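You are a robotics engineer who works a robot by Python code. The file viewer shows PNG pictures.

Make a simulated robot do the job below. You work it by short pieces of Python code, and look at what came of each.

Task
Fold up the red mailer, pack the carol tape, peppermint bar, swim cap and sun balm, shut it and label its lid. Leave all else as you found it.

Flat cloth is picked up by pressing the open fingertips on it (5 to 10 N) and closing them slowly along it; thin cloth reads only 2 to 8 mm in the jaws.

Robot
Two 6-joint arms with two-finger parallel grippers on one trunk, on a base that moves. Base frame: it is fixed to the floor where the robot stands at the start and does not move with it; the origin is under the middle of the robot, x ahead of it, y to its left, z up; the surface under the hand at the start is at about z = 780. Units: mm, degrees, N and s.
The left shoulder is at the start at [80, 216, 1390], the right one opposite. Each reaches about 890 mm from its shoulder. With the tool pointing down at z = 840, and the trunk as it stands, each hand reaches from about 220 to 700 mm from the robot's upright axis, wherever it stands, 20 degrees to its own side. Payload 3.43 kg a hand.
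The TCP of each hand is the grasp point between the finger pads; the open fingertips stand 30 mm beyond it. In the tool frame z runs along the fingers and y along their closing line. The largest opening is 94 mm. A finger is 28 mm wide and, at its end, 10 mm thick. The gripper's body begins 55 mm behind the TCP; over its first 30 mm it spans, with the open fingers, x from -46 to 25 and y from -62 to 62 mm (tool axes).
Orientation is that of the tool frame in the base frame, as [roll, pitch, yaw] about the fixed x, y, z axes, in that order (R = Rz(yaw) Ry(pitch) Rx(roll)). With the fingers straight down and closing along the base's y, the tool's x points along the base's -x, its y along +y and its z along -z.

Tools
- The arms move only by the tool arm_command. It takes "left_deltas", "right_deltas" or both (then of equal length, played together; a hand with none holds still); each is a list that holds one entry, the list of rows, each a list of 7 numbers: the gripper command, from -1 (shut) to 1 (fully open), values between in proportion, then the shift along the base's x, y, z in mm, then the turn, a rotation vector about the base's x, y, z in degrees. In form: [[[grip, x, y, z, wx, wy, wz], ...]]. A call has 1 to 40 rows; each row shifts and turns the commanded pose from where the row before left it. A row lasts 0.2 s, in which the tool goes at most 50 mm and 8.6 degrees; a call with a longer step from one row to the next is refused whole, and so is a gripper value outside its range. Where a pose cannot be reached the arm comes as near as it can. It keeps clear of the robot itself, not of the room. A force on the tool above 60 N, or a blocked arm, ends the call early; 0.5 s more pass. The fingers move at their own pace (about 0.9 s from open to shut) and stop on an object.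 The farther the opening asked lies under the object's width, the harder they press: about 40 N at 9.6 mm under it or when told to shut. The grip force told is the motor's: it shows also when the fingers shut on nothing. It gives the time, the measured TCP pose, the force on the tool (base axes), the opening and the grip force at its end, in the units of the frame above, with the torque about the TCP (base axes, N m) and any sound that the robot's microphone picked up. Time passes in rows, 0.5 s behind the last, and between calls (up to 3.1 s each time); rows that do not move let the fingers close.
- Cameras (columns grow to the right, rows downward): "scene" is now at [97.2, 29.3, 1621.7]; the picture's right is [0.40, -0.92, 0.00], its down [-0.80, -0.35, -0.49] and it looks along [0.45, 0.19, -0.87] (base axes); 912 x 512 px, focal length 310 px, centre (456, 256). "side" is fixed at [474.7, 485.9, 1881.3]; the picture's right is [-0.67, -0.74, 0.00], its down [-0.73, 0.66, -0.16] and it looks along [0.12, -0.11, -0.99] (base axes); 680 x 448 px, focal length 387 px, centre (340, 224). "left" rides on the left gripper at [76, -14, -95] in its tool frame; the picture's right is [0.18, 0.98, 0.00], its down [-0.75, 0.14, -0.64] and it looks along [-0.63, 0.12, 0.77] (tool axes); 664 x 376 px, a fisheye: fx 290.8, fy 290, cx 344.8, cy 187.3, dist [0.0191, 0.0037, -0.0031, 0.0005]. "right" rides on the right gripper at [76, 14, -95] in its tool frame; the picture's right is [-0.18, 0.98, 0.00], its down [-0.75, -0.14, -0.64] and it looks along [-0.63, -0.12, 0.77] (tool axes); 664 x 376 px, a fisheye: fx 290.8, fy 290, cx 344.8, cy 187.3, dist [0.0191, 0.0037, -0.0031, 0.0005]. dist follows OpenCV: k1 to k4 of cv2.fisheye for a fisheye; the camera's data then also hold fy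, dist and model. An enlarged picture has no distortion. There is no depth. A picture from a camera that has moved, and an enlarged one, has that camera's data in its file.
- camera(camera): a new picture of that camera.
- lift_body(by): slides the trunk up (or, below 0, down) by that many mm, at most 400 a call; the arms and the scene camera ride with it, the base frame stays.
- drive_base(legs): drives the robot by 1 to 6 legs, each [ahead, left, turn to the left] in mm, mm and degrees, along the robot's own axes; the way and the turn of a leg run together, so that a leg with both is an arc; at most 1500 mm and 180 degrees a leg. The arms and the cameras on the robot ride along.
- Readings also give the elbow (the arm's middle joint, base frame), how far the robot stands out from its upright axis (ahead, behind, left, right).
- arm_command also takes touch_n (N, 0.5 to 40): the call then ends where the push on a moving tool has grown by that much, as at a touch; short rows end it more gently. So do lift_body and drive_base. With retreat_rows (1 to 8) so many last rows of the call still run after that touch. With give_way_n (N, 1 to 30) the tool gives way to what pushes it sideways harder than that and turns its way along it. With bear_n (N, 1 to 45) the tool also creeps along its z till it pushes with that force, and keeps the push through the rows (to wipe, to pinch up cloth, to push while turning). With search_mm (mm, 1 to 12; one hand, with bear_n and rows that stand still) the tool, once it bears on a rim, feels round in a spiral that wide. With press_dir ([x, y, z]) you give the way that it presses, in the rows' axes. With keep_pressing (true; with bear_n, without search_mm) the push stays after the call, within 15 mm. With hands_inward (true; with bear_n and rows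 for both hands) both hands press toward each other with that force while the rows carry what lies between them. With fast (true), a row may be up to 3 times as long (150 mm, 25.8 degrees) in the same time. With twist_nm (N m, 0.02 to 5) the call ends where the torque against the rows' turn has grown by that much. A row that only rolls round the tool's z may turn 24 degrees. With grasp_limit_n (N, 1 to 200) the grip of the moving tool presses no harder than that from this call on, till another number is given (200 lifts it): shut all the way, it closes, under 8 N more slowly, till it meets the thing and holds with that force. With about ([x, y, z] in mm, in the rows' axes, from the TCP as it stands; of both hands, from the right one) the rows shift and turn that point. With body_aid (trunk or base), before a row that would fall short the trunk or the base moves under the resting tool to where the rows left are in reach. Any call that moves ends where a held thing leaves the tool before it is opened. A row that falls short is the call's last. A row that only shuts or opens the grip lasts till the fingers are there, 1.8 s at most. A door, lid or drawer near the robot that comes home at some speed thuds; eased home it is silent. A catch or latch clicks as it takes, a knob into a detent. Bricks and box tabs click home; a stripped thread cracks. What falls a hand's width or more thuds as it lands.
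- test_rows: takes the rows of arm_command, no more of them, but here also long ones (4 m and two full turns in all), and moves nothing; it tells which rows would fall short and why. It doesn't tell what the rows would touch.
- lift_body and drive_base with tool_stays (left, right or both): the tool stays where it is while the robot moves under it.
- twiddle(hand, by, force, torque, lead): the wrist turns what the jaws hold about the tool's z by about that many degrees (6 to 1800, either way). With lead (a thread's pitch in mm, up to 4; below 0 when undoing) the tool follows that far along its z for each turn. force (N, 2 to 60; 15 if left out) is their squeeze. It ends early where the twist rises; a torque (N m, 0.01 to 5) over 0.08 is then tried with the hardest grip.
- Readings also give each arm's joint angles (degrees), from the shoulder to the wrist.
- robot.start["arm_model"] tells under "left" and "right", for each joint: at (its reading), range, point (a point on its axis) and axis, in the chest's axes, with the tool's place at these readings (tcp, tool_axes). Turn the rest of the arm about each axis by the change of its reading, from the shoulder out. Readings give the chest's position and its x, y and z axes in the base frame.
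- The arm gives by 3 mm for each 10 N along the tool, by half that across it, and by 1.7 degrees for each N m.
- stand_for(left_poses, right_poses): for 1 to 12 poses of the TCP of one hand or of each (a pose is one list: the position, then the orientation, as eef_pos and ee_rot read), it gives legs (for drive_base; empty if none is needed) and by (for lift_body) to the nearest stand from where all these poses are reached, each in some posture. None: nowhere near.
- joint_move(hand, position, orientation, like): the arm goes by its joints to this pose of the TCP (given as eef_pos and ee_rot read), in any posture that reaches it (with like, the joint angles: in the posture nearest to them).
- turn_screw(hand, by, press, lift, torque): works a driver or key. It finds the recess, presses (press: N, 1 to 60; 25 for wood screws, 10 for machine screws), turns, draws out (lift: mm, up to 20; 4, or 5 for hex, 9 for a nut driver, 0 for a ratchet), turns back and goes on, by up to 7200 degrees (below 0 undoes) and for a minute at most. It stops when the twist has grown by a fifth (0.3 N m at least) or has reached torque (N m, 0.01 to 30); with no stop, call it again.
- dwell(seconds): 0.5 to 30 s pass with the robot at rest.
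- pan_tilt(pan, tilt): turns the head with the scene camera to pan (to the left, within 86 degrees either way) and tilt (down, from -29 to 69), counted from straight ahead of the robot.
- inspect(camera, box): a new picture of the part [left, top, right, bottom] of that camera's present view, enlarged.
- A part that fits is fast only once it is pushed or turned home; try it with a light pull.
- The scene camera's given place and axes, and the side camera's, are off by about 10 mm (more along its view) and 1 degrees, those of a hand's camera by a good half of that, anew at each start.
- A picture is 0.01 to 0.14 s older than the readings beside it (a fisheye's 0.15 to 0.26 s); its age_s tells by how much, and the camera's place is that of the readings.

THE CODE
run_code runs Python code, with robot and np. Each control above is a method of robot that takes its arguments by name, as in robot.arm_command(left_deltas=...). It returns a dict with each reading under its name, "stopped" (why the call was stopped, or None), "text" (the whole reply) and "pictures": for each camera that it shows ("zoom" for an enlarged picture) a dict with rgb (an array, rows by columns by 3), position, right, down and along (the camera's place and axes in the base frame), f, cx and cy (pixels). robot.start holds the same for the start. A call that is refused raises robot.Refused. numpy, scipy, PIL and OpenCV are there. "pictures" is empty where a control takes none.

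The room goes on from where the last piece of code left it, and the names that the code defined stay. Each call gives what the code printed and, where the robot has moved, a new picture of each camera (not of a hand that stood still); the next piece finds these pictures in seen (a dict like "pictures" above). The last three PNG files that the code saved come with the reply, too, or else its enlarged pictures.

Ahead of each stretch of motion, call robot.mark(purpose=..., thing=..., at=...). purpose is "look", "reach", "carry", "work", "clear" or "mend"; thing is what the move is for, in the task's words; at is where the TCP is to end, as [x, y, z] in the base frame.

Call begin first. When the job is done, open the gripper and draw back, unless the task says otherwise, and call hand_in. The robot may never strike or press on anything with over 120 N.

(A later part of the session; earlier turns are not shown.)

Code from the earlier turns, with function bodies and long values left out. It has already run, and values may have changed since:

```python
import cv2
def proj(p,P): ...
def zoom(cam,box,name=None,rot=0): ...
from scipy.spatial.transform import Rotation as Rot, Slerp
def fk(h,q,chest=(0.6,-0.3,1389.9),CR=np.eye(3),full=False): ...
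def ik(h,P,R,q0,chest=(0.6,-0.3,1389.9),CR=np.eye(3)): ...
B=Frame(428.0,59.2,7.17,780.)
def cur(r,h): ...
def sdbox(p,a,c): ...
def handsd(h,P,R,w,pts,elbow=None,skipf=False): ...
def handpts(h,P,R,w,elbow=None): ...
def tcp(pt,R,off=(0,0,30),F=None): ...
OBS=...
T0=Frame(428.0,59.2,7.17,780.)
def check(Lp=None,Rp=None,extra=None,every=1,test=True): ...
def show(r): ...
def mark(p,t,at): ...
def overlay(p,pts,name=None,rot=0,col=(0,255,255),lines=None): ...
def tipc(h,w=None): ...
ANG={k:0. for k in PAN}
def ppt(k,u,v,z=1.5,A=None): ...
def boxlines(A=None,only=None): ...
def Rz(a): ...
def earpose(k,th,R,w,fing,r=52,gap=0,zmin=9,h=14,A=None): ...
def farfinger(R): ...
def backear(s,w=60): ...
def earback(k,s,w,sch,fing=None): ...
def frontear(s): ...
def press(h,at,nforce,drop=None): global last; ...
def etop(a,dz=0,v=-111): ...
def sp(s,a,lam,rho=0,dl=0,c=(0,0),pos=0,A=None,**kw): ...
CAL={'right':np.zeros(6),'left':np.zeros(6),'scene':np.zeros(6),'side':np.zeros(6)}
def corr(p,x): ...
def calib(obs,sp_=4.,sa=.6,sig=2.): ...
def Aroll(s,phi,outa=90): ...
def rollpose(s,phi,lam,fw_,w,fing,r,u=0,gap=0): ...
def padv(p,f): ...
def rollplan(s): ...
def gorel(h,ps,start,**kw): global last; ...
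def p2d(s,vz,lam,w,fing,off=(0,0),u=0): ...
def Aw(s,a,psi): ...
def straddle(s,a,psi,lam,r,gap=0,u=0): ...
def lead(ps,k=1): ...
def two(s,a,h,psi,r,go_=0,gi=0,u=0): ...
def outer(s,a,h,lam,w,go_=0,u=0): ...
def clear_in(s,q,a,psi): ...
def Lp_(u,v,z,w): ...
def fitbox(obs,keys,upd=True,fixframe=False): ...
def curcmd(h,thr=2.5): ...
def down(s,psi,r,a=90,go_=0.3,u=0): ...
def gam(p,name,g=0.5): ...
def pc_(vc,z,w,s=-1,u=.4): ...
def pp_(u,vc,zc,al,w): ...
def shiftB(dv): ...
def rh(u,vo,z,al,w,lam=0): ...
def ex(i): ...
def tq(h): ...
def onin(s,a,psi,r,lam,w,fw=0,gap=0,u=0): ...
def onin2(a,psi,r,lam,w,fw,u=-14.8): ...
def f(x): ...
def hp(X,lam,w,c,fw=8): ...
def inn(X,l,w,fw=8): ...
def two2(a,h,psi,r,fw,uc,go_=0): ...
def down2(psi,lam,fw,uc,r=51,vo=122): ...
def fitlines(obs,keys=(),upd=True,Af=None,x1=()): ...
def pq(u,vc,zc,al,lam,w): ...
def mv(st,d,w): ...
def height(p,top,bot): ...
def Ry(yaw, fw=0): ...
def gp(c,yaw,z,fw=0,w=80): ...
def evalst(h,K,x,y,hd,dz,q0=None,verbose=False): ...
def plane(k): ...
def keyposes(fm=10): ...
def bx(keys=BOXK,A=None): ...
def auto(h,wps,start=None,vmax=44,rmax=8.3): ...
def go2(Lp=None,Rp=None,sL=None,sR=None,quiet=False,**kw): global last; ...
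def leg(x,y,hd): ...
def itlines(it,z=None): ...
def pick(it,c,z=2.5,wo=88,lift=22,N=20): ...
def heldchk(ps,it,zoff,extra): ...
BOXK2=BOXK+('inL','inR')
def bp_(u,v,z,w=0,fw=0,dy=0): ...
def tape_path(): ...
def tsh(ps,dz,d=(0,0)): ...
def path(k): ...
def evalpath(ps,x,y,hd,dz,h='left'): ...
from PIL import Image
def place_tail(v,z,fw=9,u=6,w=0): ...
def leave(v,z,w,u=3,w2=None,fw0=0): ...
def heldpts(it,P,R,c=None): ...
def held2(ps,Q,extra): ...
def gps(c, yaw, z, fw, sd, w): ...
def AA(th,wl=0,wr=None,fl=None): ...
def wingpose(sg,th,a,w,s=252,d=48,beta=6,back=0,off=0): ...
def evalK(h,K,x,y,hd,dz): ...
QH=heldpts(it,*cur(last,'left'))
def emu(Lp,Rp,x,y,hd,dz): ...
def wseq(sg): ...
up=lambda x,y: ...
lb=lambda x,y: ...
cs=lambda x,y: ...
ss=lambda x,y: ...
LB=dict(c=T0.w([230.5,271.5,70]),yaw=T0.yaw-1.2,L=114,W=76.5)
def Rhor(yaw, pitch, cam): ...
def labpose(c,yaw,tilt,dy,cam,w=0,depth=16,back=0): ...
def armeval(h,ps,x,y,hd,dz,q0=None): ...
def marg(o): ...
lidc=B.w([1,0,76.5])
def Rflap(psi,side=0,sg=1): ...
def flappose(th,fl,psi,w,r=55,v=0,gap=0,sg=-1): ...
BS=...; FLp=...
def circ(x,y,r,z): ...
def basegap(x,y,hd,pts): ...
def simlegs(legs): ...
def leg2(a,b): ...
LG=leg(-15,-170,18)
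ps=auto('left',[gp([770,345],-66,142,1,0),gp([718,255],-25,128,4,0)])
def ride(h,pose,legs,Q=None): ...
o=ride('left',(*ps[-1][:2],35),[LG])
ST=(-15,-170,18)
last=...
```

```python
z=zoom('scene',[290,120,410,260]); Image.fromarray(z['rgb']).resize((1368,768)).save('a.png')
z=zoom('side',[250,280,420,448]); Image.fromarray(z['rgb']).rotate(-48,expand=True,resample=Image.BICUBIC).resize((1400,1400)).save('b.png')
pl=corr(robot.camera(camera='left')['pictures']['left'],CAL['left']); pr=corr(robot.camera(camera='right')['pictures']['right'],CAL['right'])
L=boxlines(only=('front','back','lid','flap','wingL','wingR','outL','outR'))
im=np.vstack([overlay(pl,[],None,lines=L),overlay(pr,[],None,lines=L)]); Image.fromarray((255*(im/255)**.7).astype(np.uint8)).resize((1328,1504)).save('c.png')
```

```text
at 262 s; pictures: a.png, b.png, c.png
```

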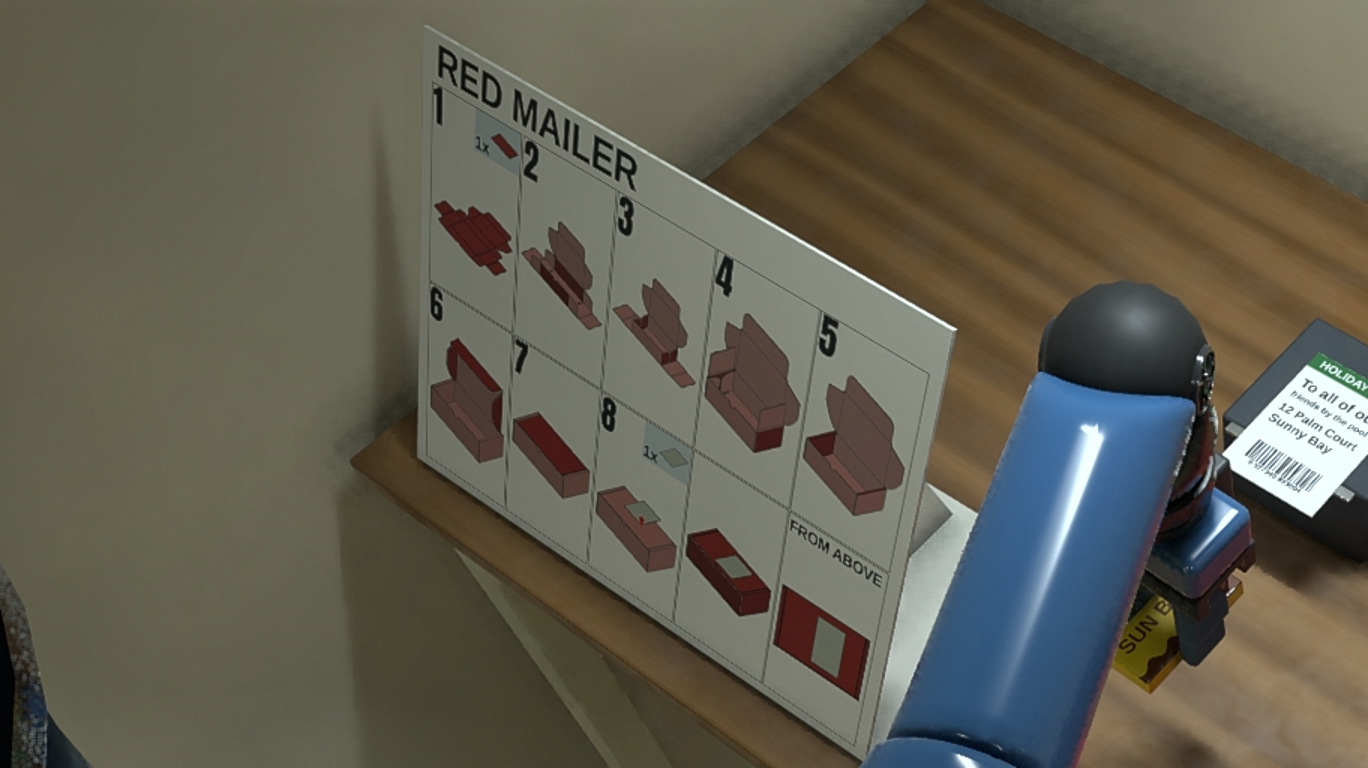

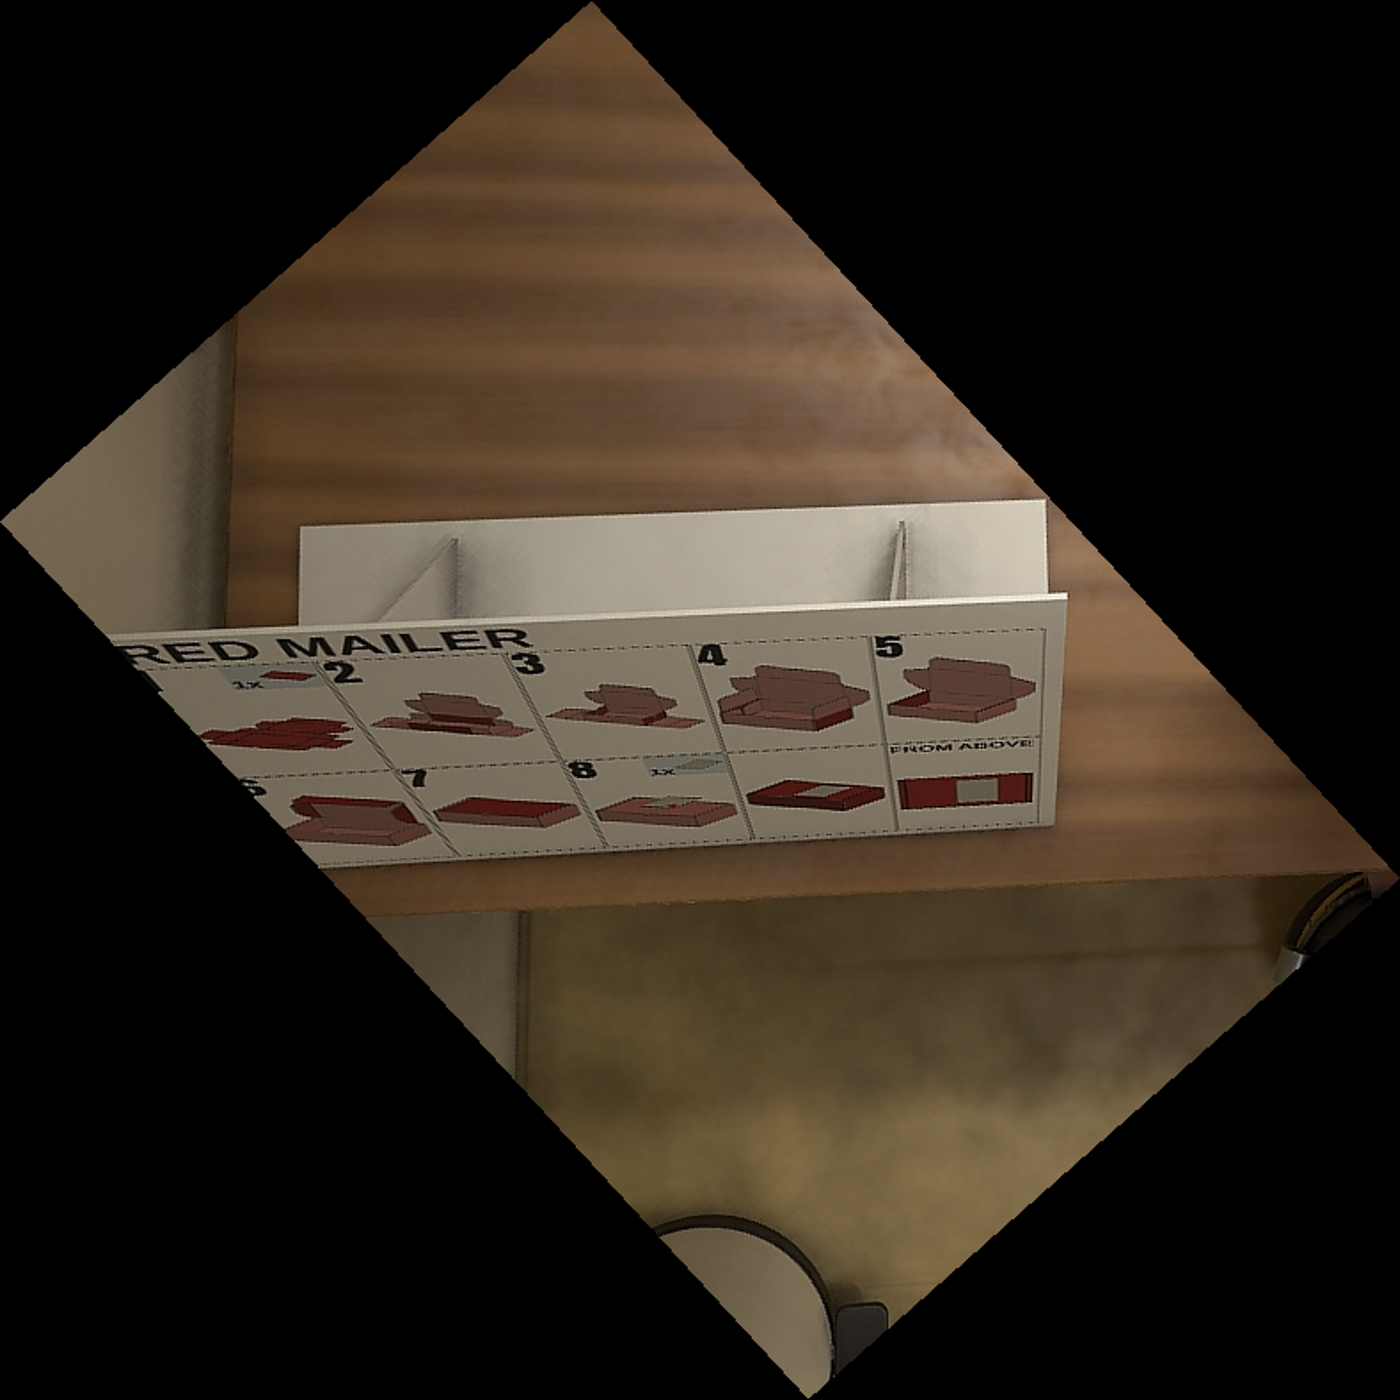

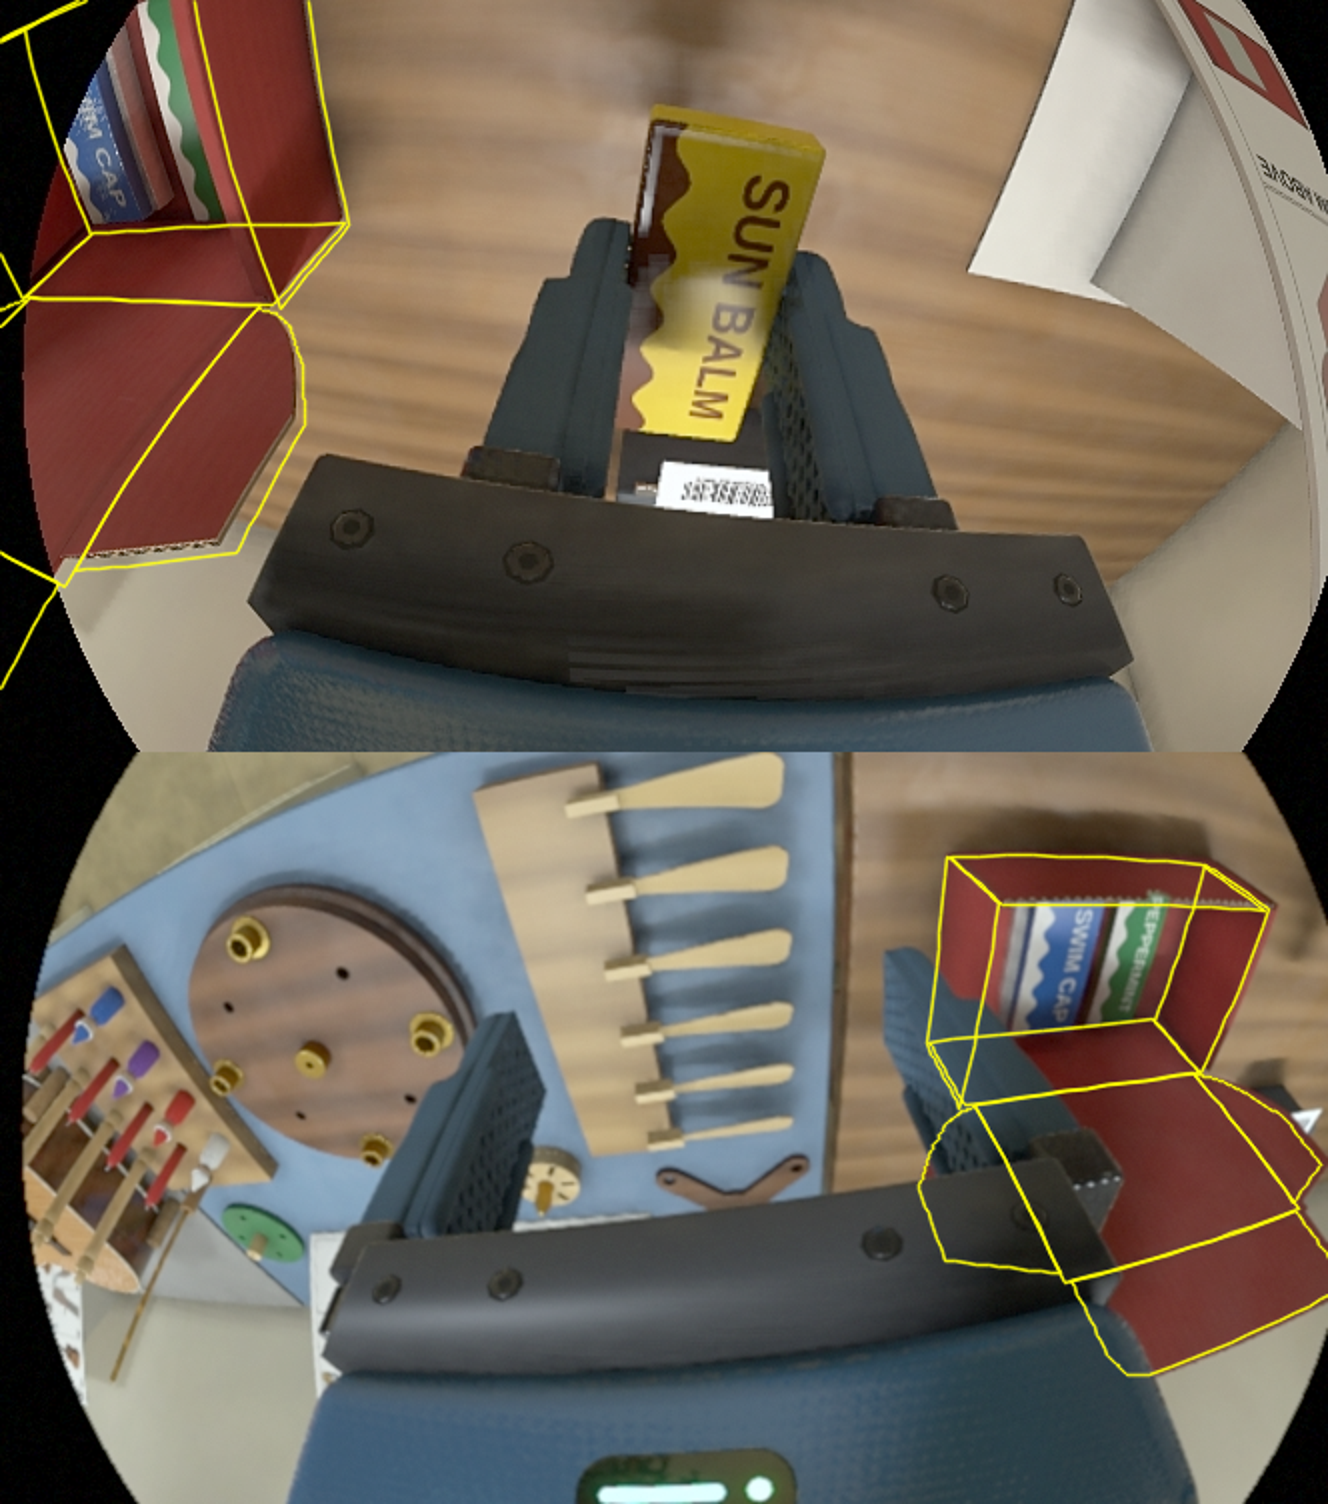

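```python
def bps(u,v,z,w=0,fw=0,sd=0): return gps(B.w([u,v,0]),B.yaw,z,fw,sd,w)
ps=auto('left',[bps(2,180,106,0,4),bps(1,80,97,0,4),bps(3,44,70,0,2,1),bps(3,41.5,34,0,0,1),bps(3,41.5,21,0,0,1),bps(3,41.5,16.5,0,0,1)])
check(ps,None,extra=bx(BOXK2)); held2(ps,QH,bx(BOXK2))
mark('carry','sun balm',ps[-1][0])
go2(ps,None); sE=ps[-1]
```

```text
left n 12 ikerr 0.0 qmin [-21.9  12.9   0.   45.5  -1.4 -89.2 -21.8] qmax [  9.   24.    0.   78.1   1.4 -69.7  12.9] dq 13.2 step 40.2 2.0
   {'table': (16, 11), 'lid': (19, 9), 'flap': (13, 9), 'wingL': (28, 6), 'outL': (25, 5), 'stripL': (24, 5), 'inL': (24, 5)}
   hands apart 217 at 8
    every row is in reach
  held {'table': (14, 11), 'outL': (20, 5), 'stripL': (19, 5), 'inL': (19, 5)}
left tcp [459.   34.1 826. ] tip(box) [ 4.7 40.8 16. ] rot [ 179.1    0.1 -171.1] F(box) [-0.4 -0.5  2.1] w 35.4 gf 12.0
right tcp [ 384.8 -300.6 1025.4] tip(box) [-118.3 -278.4  215.5] rot [ 179.8    5.7 -169.9] F(box) [ 0.1  0.9 -0.2] w 94.1 gf 0.0
stopped: None | t 265.0 | chest [-17.5, -170.4, 1494.4] | left joints allow a turn about the tool's z of: [180.0, -160.0] stops so far: 3, the hardest at 76 N
at 265 s; pictures: scene, left, side
```

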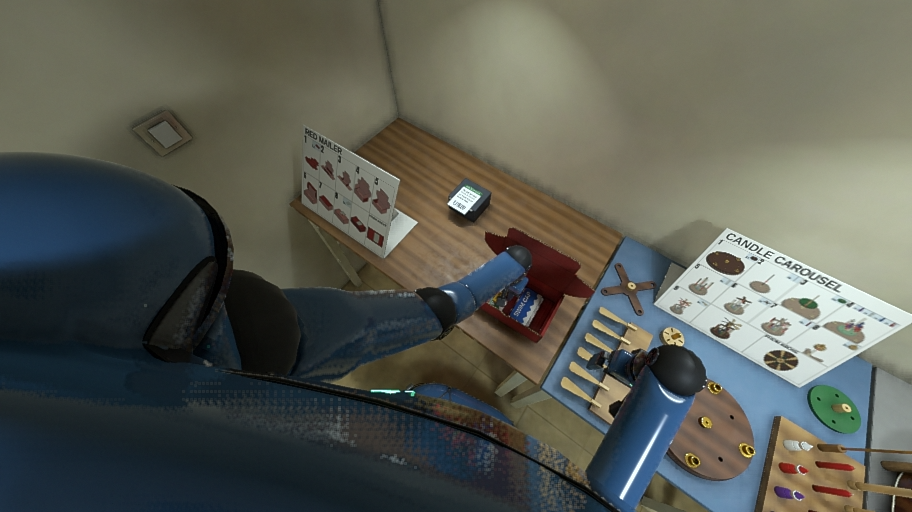

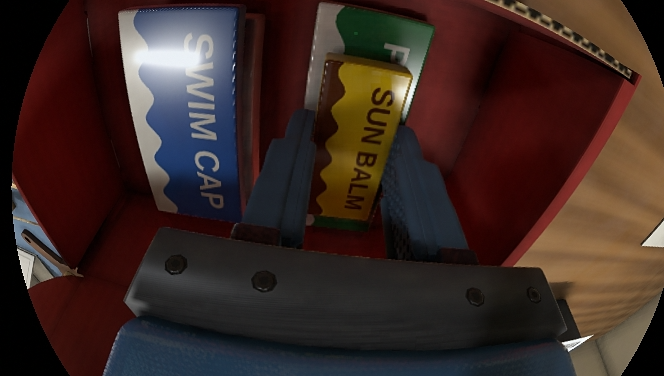

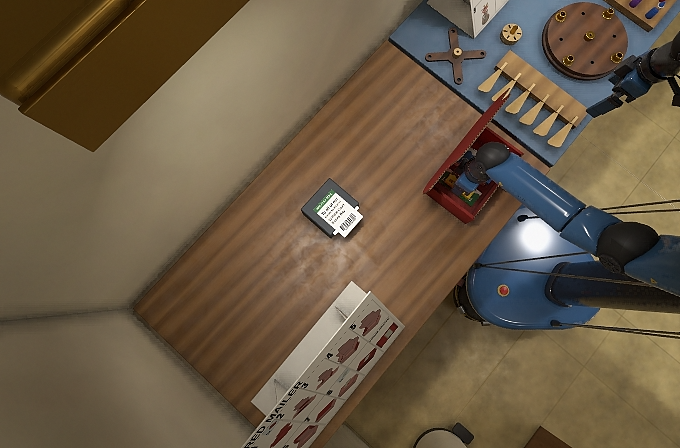

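```python
TH0=180-ANG['back']-ANG['lid']; print(TH0)
WP=dict(s=252,d=48,beta=9)
P,R=cur(last,'left'); sA=sE; sB=(sE[0]+[0,0,.7],sE[1],0); s0=(sB[0],sB[1],46)
preL=wingpose(1,TH0,0,24,back=38,**WP); preR=wingpose(-1,TH0,0,24,back=38,**WP)
def mixp(a,b,t,pt,w):
    R=Slerp([0,1],Rot.from_matrix([a[1],b[1]]))(t).as_matrix(); return (tcp(pt,R),R,w)
print(B.b(preL[0]+preL[1]@[0,0,30]))
pL=auto('left',[bps(3,41.5,42,46,0,1),mixp(s0,preL,.06,[-2,52,96],44),mixp(s0,preL,.5,[5,125,175],34),mixp(s0,preL,.88,[40,162,226],24),preL],start=s0)
sR=(*cur(last,'right'),94)
pR=auto('right',[(*mixp(sR,preR,.8,[30,-185,232],24),len(pL)-4),(*preR,4)],start=sR)
check(pL,pR,extra=bx(BOXK2))
```

```text
87.71106515105681
[ 69.2 160.9 215.4]
left n 15 ikerr 0.0 qmin [ -21.9   14.5    0.    53.3   -1.  -106.2  -94.6] qmax [ -2.9  27.5   0.   89.9   9.4 -75.6  12.8] dq 10.4 step 28.6 8.0
   {'lid': (19, 0), 'flap': (13, 0), 'wingL': (20, 14), 'outL': (39, 0), 'stripL': (32, 0), 'inL': (32, 0)}
right n 15 ikerr 0.0 qmin [  -1.9  -15.5    0.    92.1    0.9 -110.   -76.3] qmax [   8.    16.9    0.   129.3    8.7 -104.9   -5.8] dq 5.9 step 21.2 6.5
   {'wingR': (20, 14)}
   hands apart 219 at 1
    every row is in reach
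at 265 s; pictures: scene, side
```

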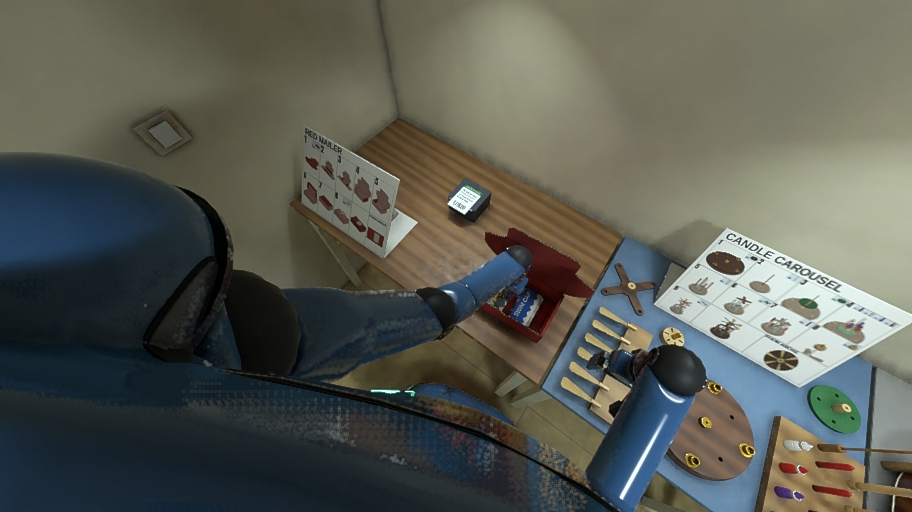

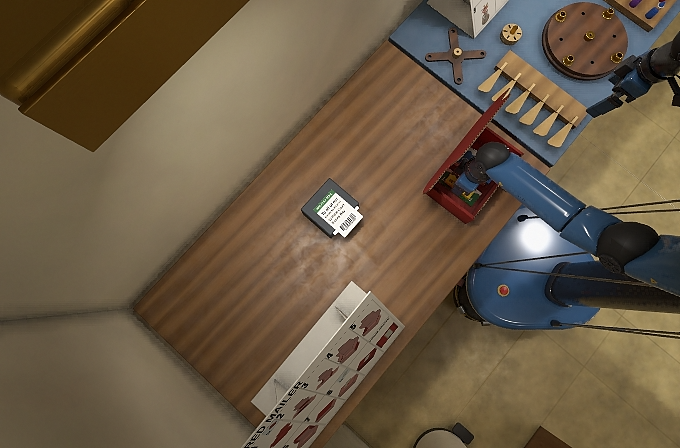

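```python
mark('clear','sun balm',s0[0])
go2([s0],None,sL=(s0[0],s0[1],0),quiet=True); print(last['left_grip_width'],last['left_ft_force'])
mark('reach','lid wings of the red mailer',wingpose(1,TH0,0,0,**WP)[0])
go2(pL,pR,sL=s0,sR=sR)
def both(name='c.png',A=None,only=('front','back','lid','flap','wingL','wingR','outL','outR','inL','inR'),g=.7):
    global pl,pr
    pl=corr(robot.camera(camera='left')['pictures']['left'],CAL['left']); pr=corr(robot.camera(camera='right')['pictures']['right'],CAL['right'])
    L=boxlines(A,only=only); o=[]
    for p in (pl,pr):
        im=cv2.resize((255*(p['rgb']/255)**g).astype(np.uint8),None,fx=2,fy=2,interpolation=cv2.INTER_CUBIC)
        for a,b in L:
            X=np.linspace(a,b,12); X=X[(X-p['position'])@p['along']>5]
            if len(X)>1: cv2.polylines(im,[np.clip(np.round((proj(p,X)+.5)*2-.5),-9000,9000).astype(np.int32)],False,(255,255,0),1,cv2.LINE_AA)
        o.append(im)
    Image.fromarray(np.vstack(o)).save(name)
both()
```

```text
46.3 [-0.5, 0.4, 0.5]
left tcp [ 505.   167.2 1024.4] tip(box) [ 72.  159.9 214.8] rot [177.9   9.   98.9] F(box) [-0.4 -1.1 -0.1] w 25.8 gf 0.1
right tcp [ 555.7 -160.2 1023.3] tip(box) [  70.7 -162.1  213.7] rot [-177.8    8.9  -80.8] F(box) [-0.3  0.5  0.8] w 24.2 gf 0.1
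stopped: None | t 269.8 | chest [-14.3, -169.4, 1493.7] | left joints allow a turn about the tool's z of: [70.0, -260.0] right joints allow a turn about the tool's z of: [240.0, -90.0] stops so far: 3, the hardest at 76 N
at 270 s; pictures: scene, right, left, side, c.png
```

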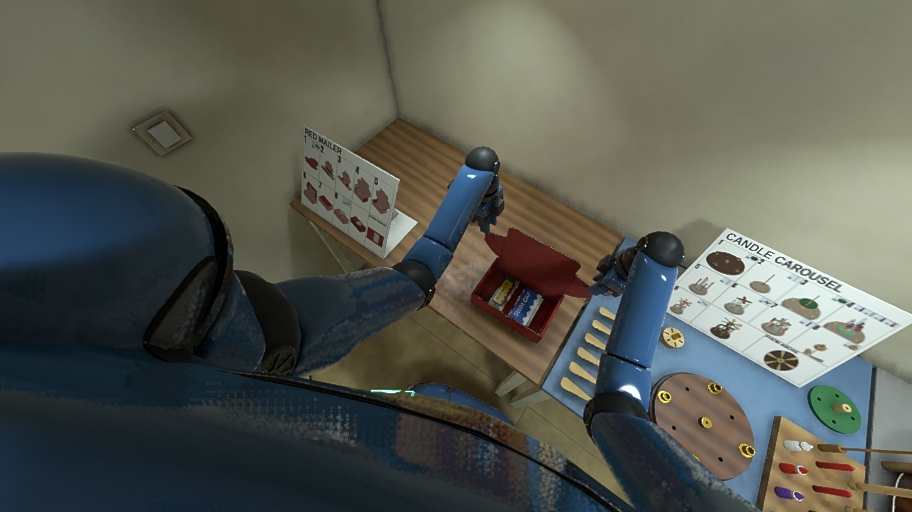

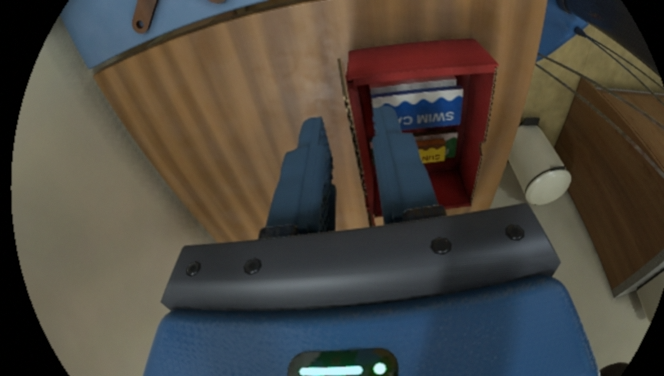

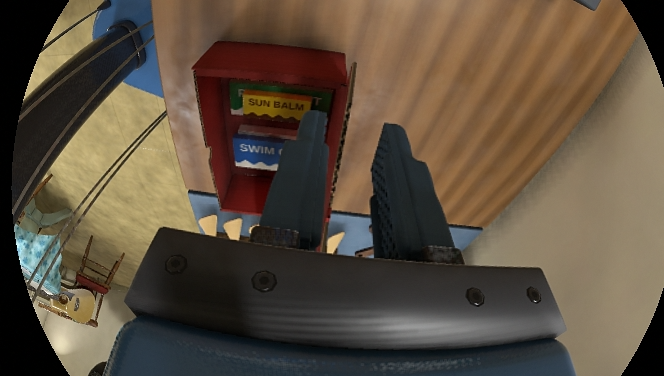

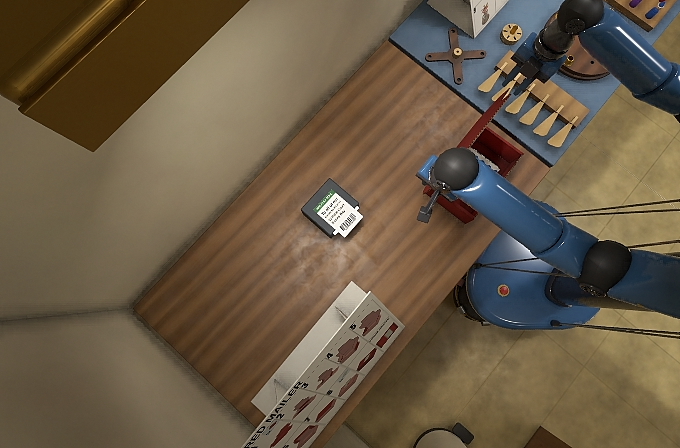

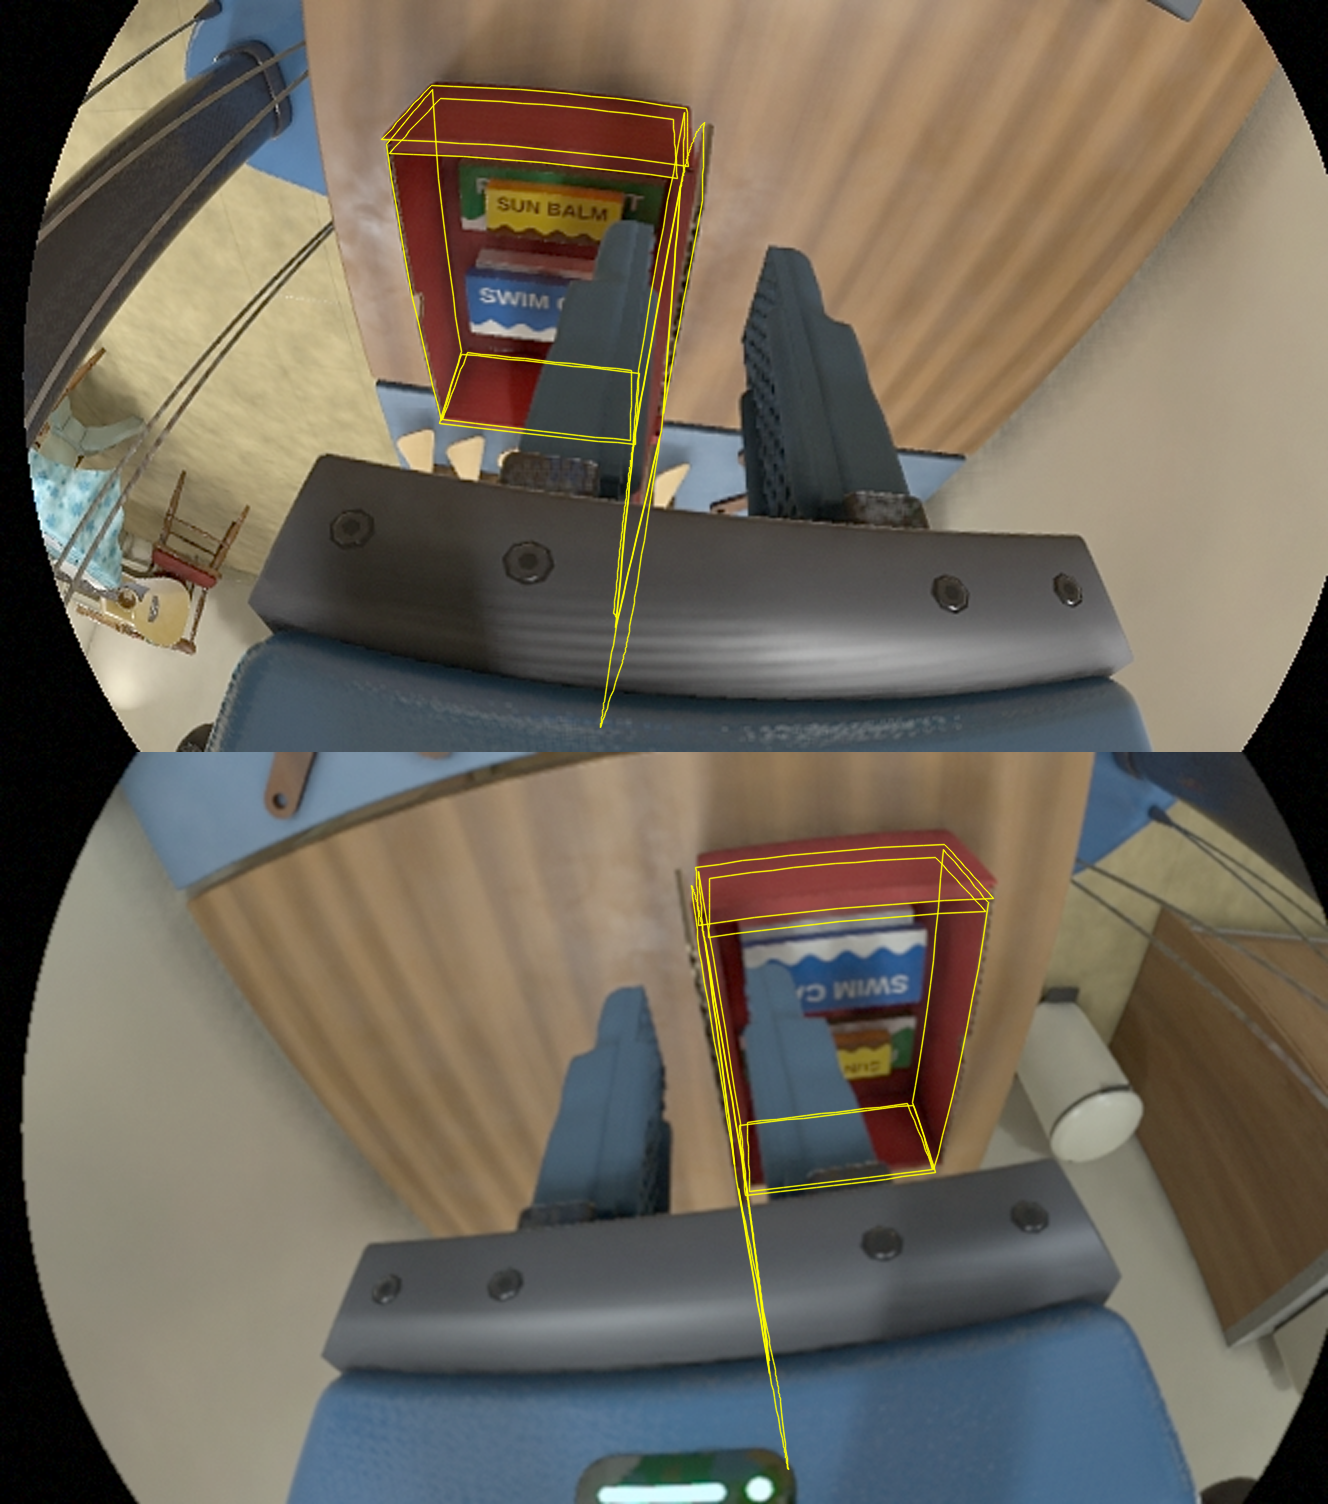

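```python
def crop(p,box,name=None,pts=(),lines=(),k=6,g=.7):
    x0,y0,x1,y1=box; im=cv2.resize((255*(p['rgb'][y0:y1,x0:x1]/255)**g).astype(np.uint8),None,fx=k,fy=k,interpolation=cv2.INTER_CUBIC)
    f=lambda X:np.clip(np.round((proj(p,X)+.5-[x0,y0])*k-.5),-9000,9000).astype(np.int32)
    for X in pts: cv2.drawMarker(im,tuple(int(a) for a in f(X)),(0,255,255),cv2.MARKER_CROSS,13,1)
    for a,b in lines:
        X=np.linspace(a,b,12); X=X[(X-p['position'])@p['along']>5]
        if len(X)>1: cv2.polylines(im,[f(X)],False,(255,255,0),1,cv2.LINE_AA)
    if name: Image.fromarray(im).save(name)
    return lambda x,y:(p,x0+(x+.5)/k-.5,y0+(y+.5)/k-.5)
cl=crop(pl,(180,30,420,230),'a.png',pts=tipc('left')+[B.w(ppt('wingL',266,170.5)),B.w(ppt('wingL',214,170.5))],k=5)
cr=crop(pr,(280,30,520,230),'b.png',pts=tipc('right')+[B.w(ppt('wingR',266,-170.5)),B.w(ppt('wingR',214,-170.5))],k=5)
zs=zoom('scene',[465,215,605,345],'c.png'); print(CAL)
```

```text
{'right': array([-7.7,  6.3, -3.8,  0.2,  1.6, -0.1]), 'left': array([-3. ,  0.8,  2.5,  0.4, -0.3,  0.6]), 'scene': array([0., 0., 0., 0., 0., 0.]), 'side': array([0., 0., 0., 0., 0., 0.])}
at 270 s; pictures: a.png, b.png, c.png
```

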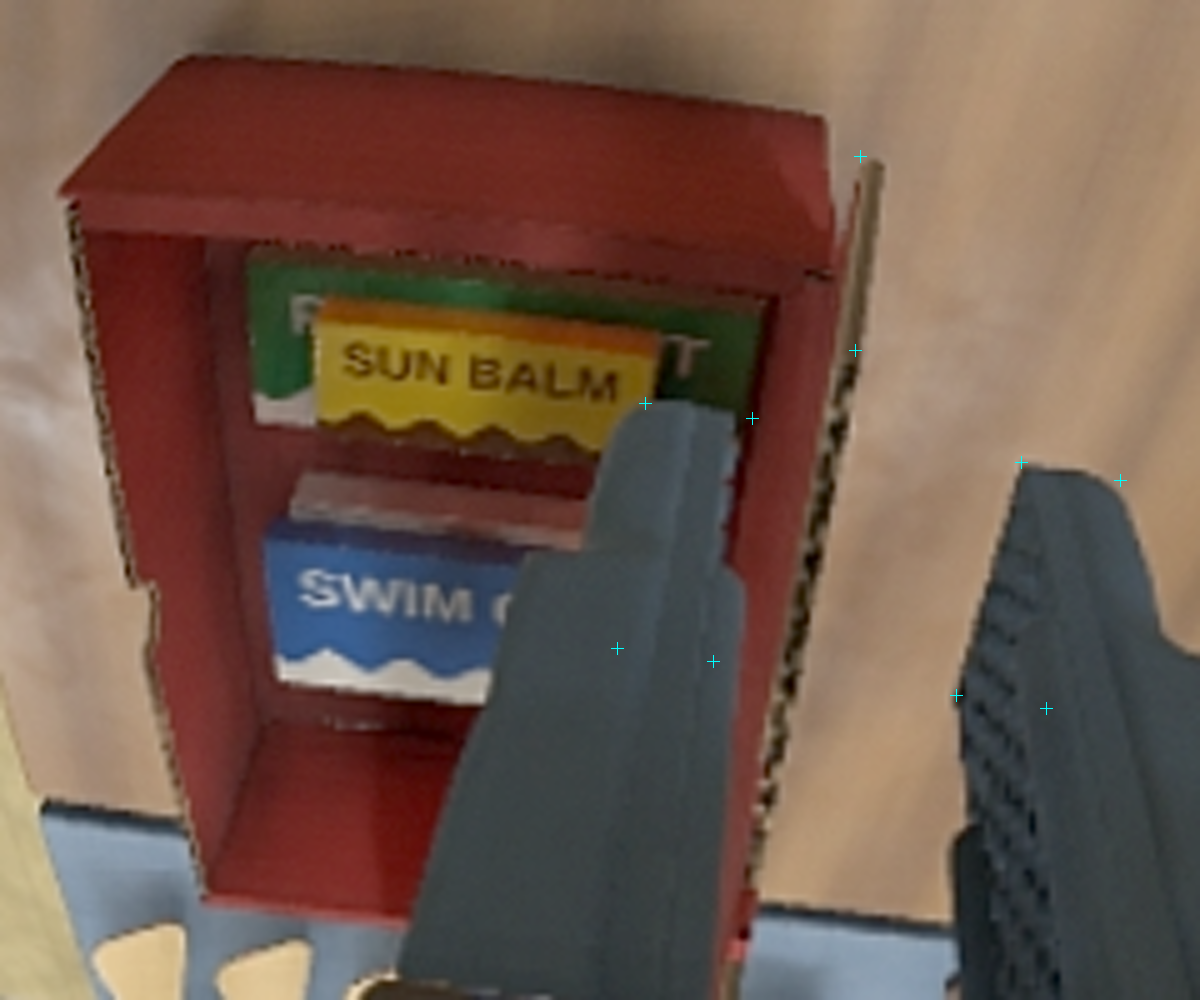

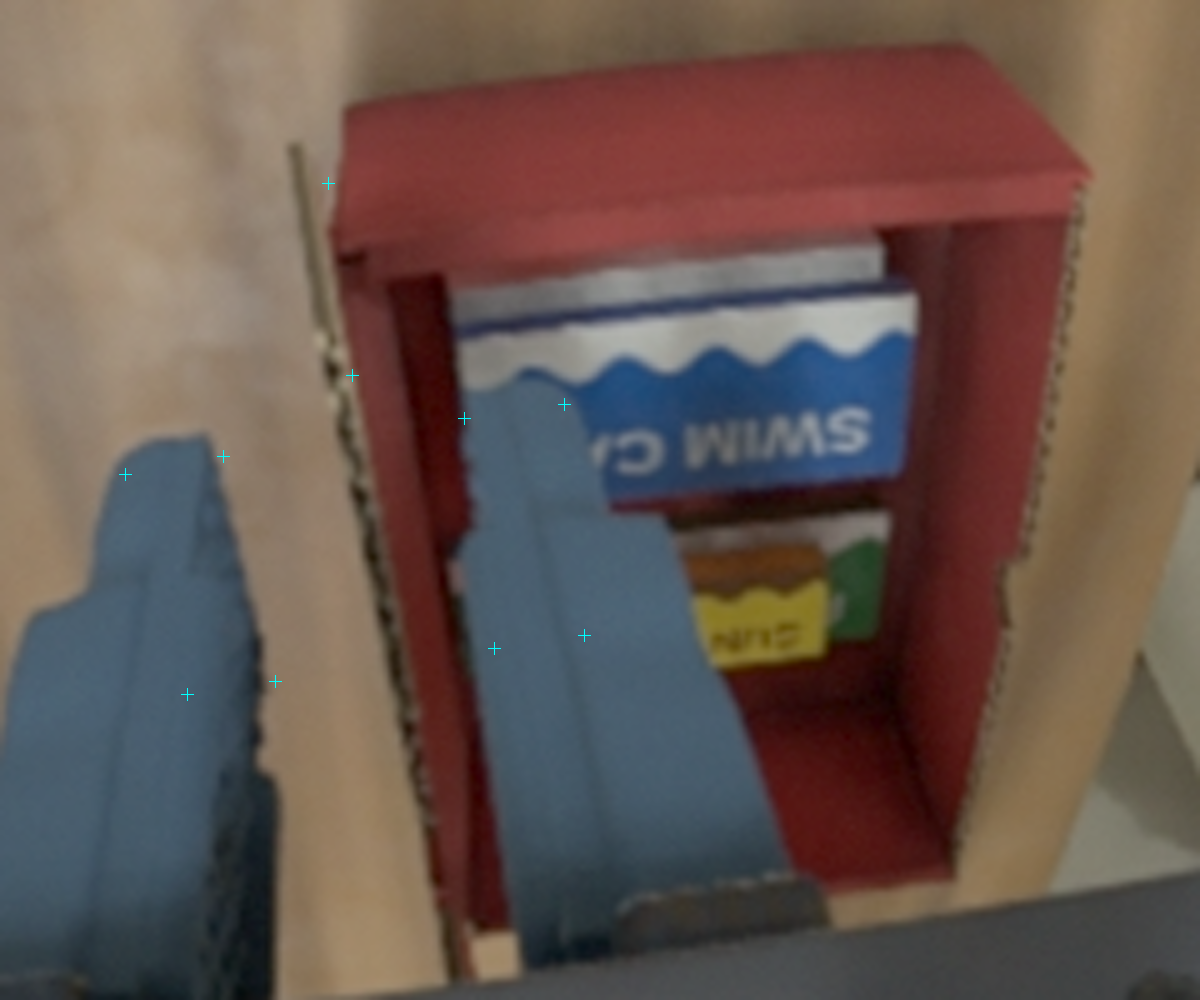

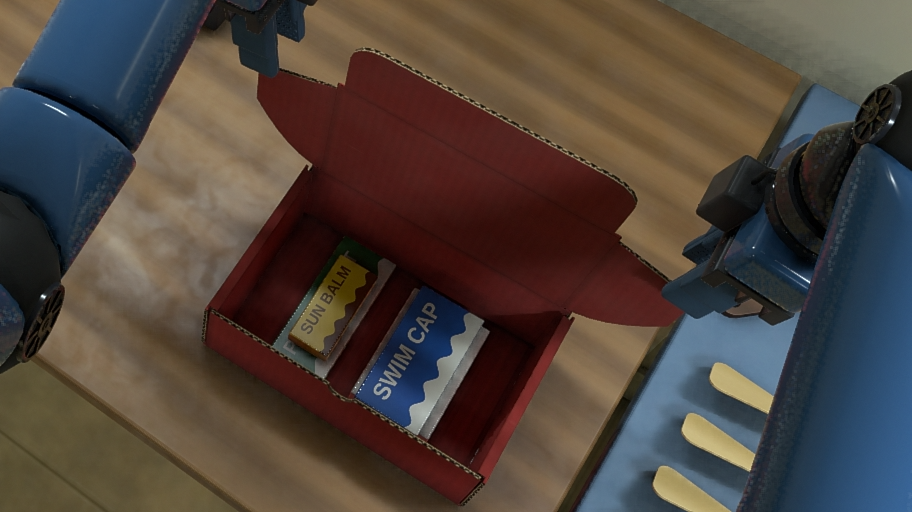

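```python
o=B.w([0,-0.8,0]); B.set(o[0],o[1],B.yaw); TH0=88.4; ANG['lid']=180-ANG['back']-TH0
WP=dict(s=255,d=47,beta=9)
f=lambda sg:[wingpose(sg,TH0,0,24,back=b,**WP) for b in (22,8,0)]+[wingpose(sg,TH0,0,0,**WP)]
pL,pR=f(1),f(-1)
go2(pL,pR,grasp_limit_n=20); gL,gR=pL[-1],pR[-1]
for h,g in (('left',gL),('right',gR)): print(h,B.b(g[0]+g[1]@[0,0,30]).round(1),np.array(last[h+'_wrist_torque'])@B.R)
both()
```

```text
left tcp [503.3 160.7 991.2] tip(box) [ 69.3 154.6 181.6] rot [178.    8.9  98.7] F(box) [1.6 1.2 1.4] w 2.0 gf 20.7
right tcp [ 556.8 -152.7  991.8] tip(box) [  72.9 -154.   182.2] rot [-177.9    9.1  -80.4] F(box) [ 0.4 -0.6  0.4] w 1.6 gf 21.0
stopped: None | t 272.7 | chest [-14.4, -169.4, 1493.7] | left joints allow a turn about the tool's z of: [70.0, -260.0] right joints allow a turn about the tool's z of: [240.0, -90.0] stops so far: 3, the hardest at 76 N
left [ 71.9 154.  181. ] [ 0.2 -0.1  0.1]
right [  71.9 -154.   181. ] [-0.  -0.1  0. ]
at 273 s; pictures: scene, right, left, side, c.png
```

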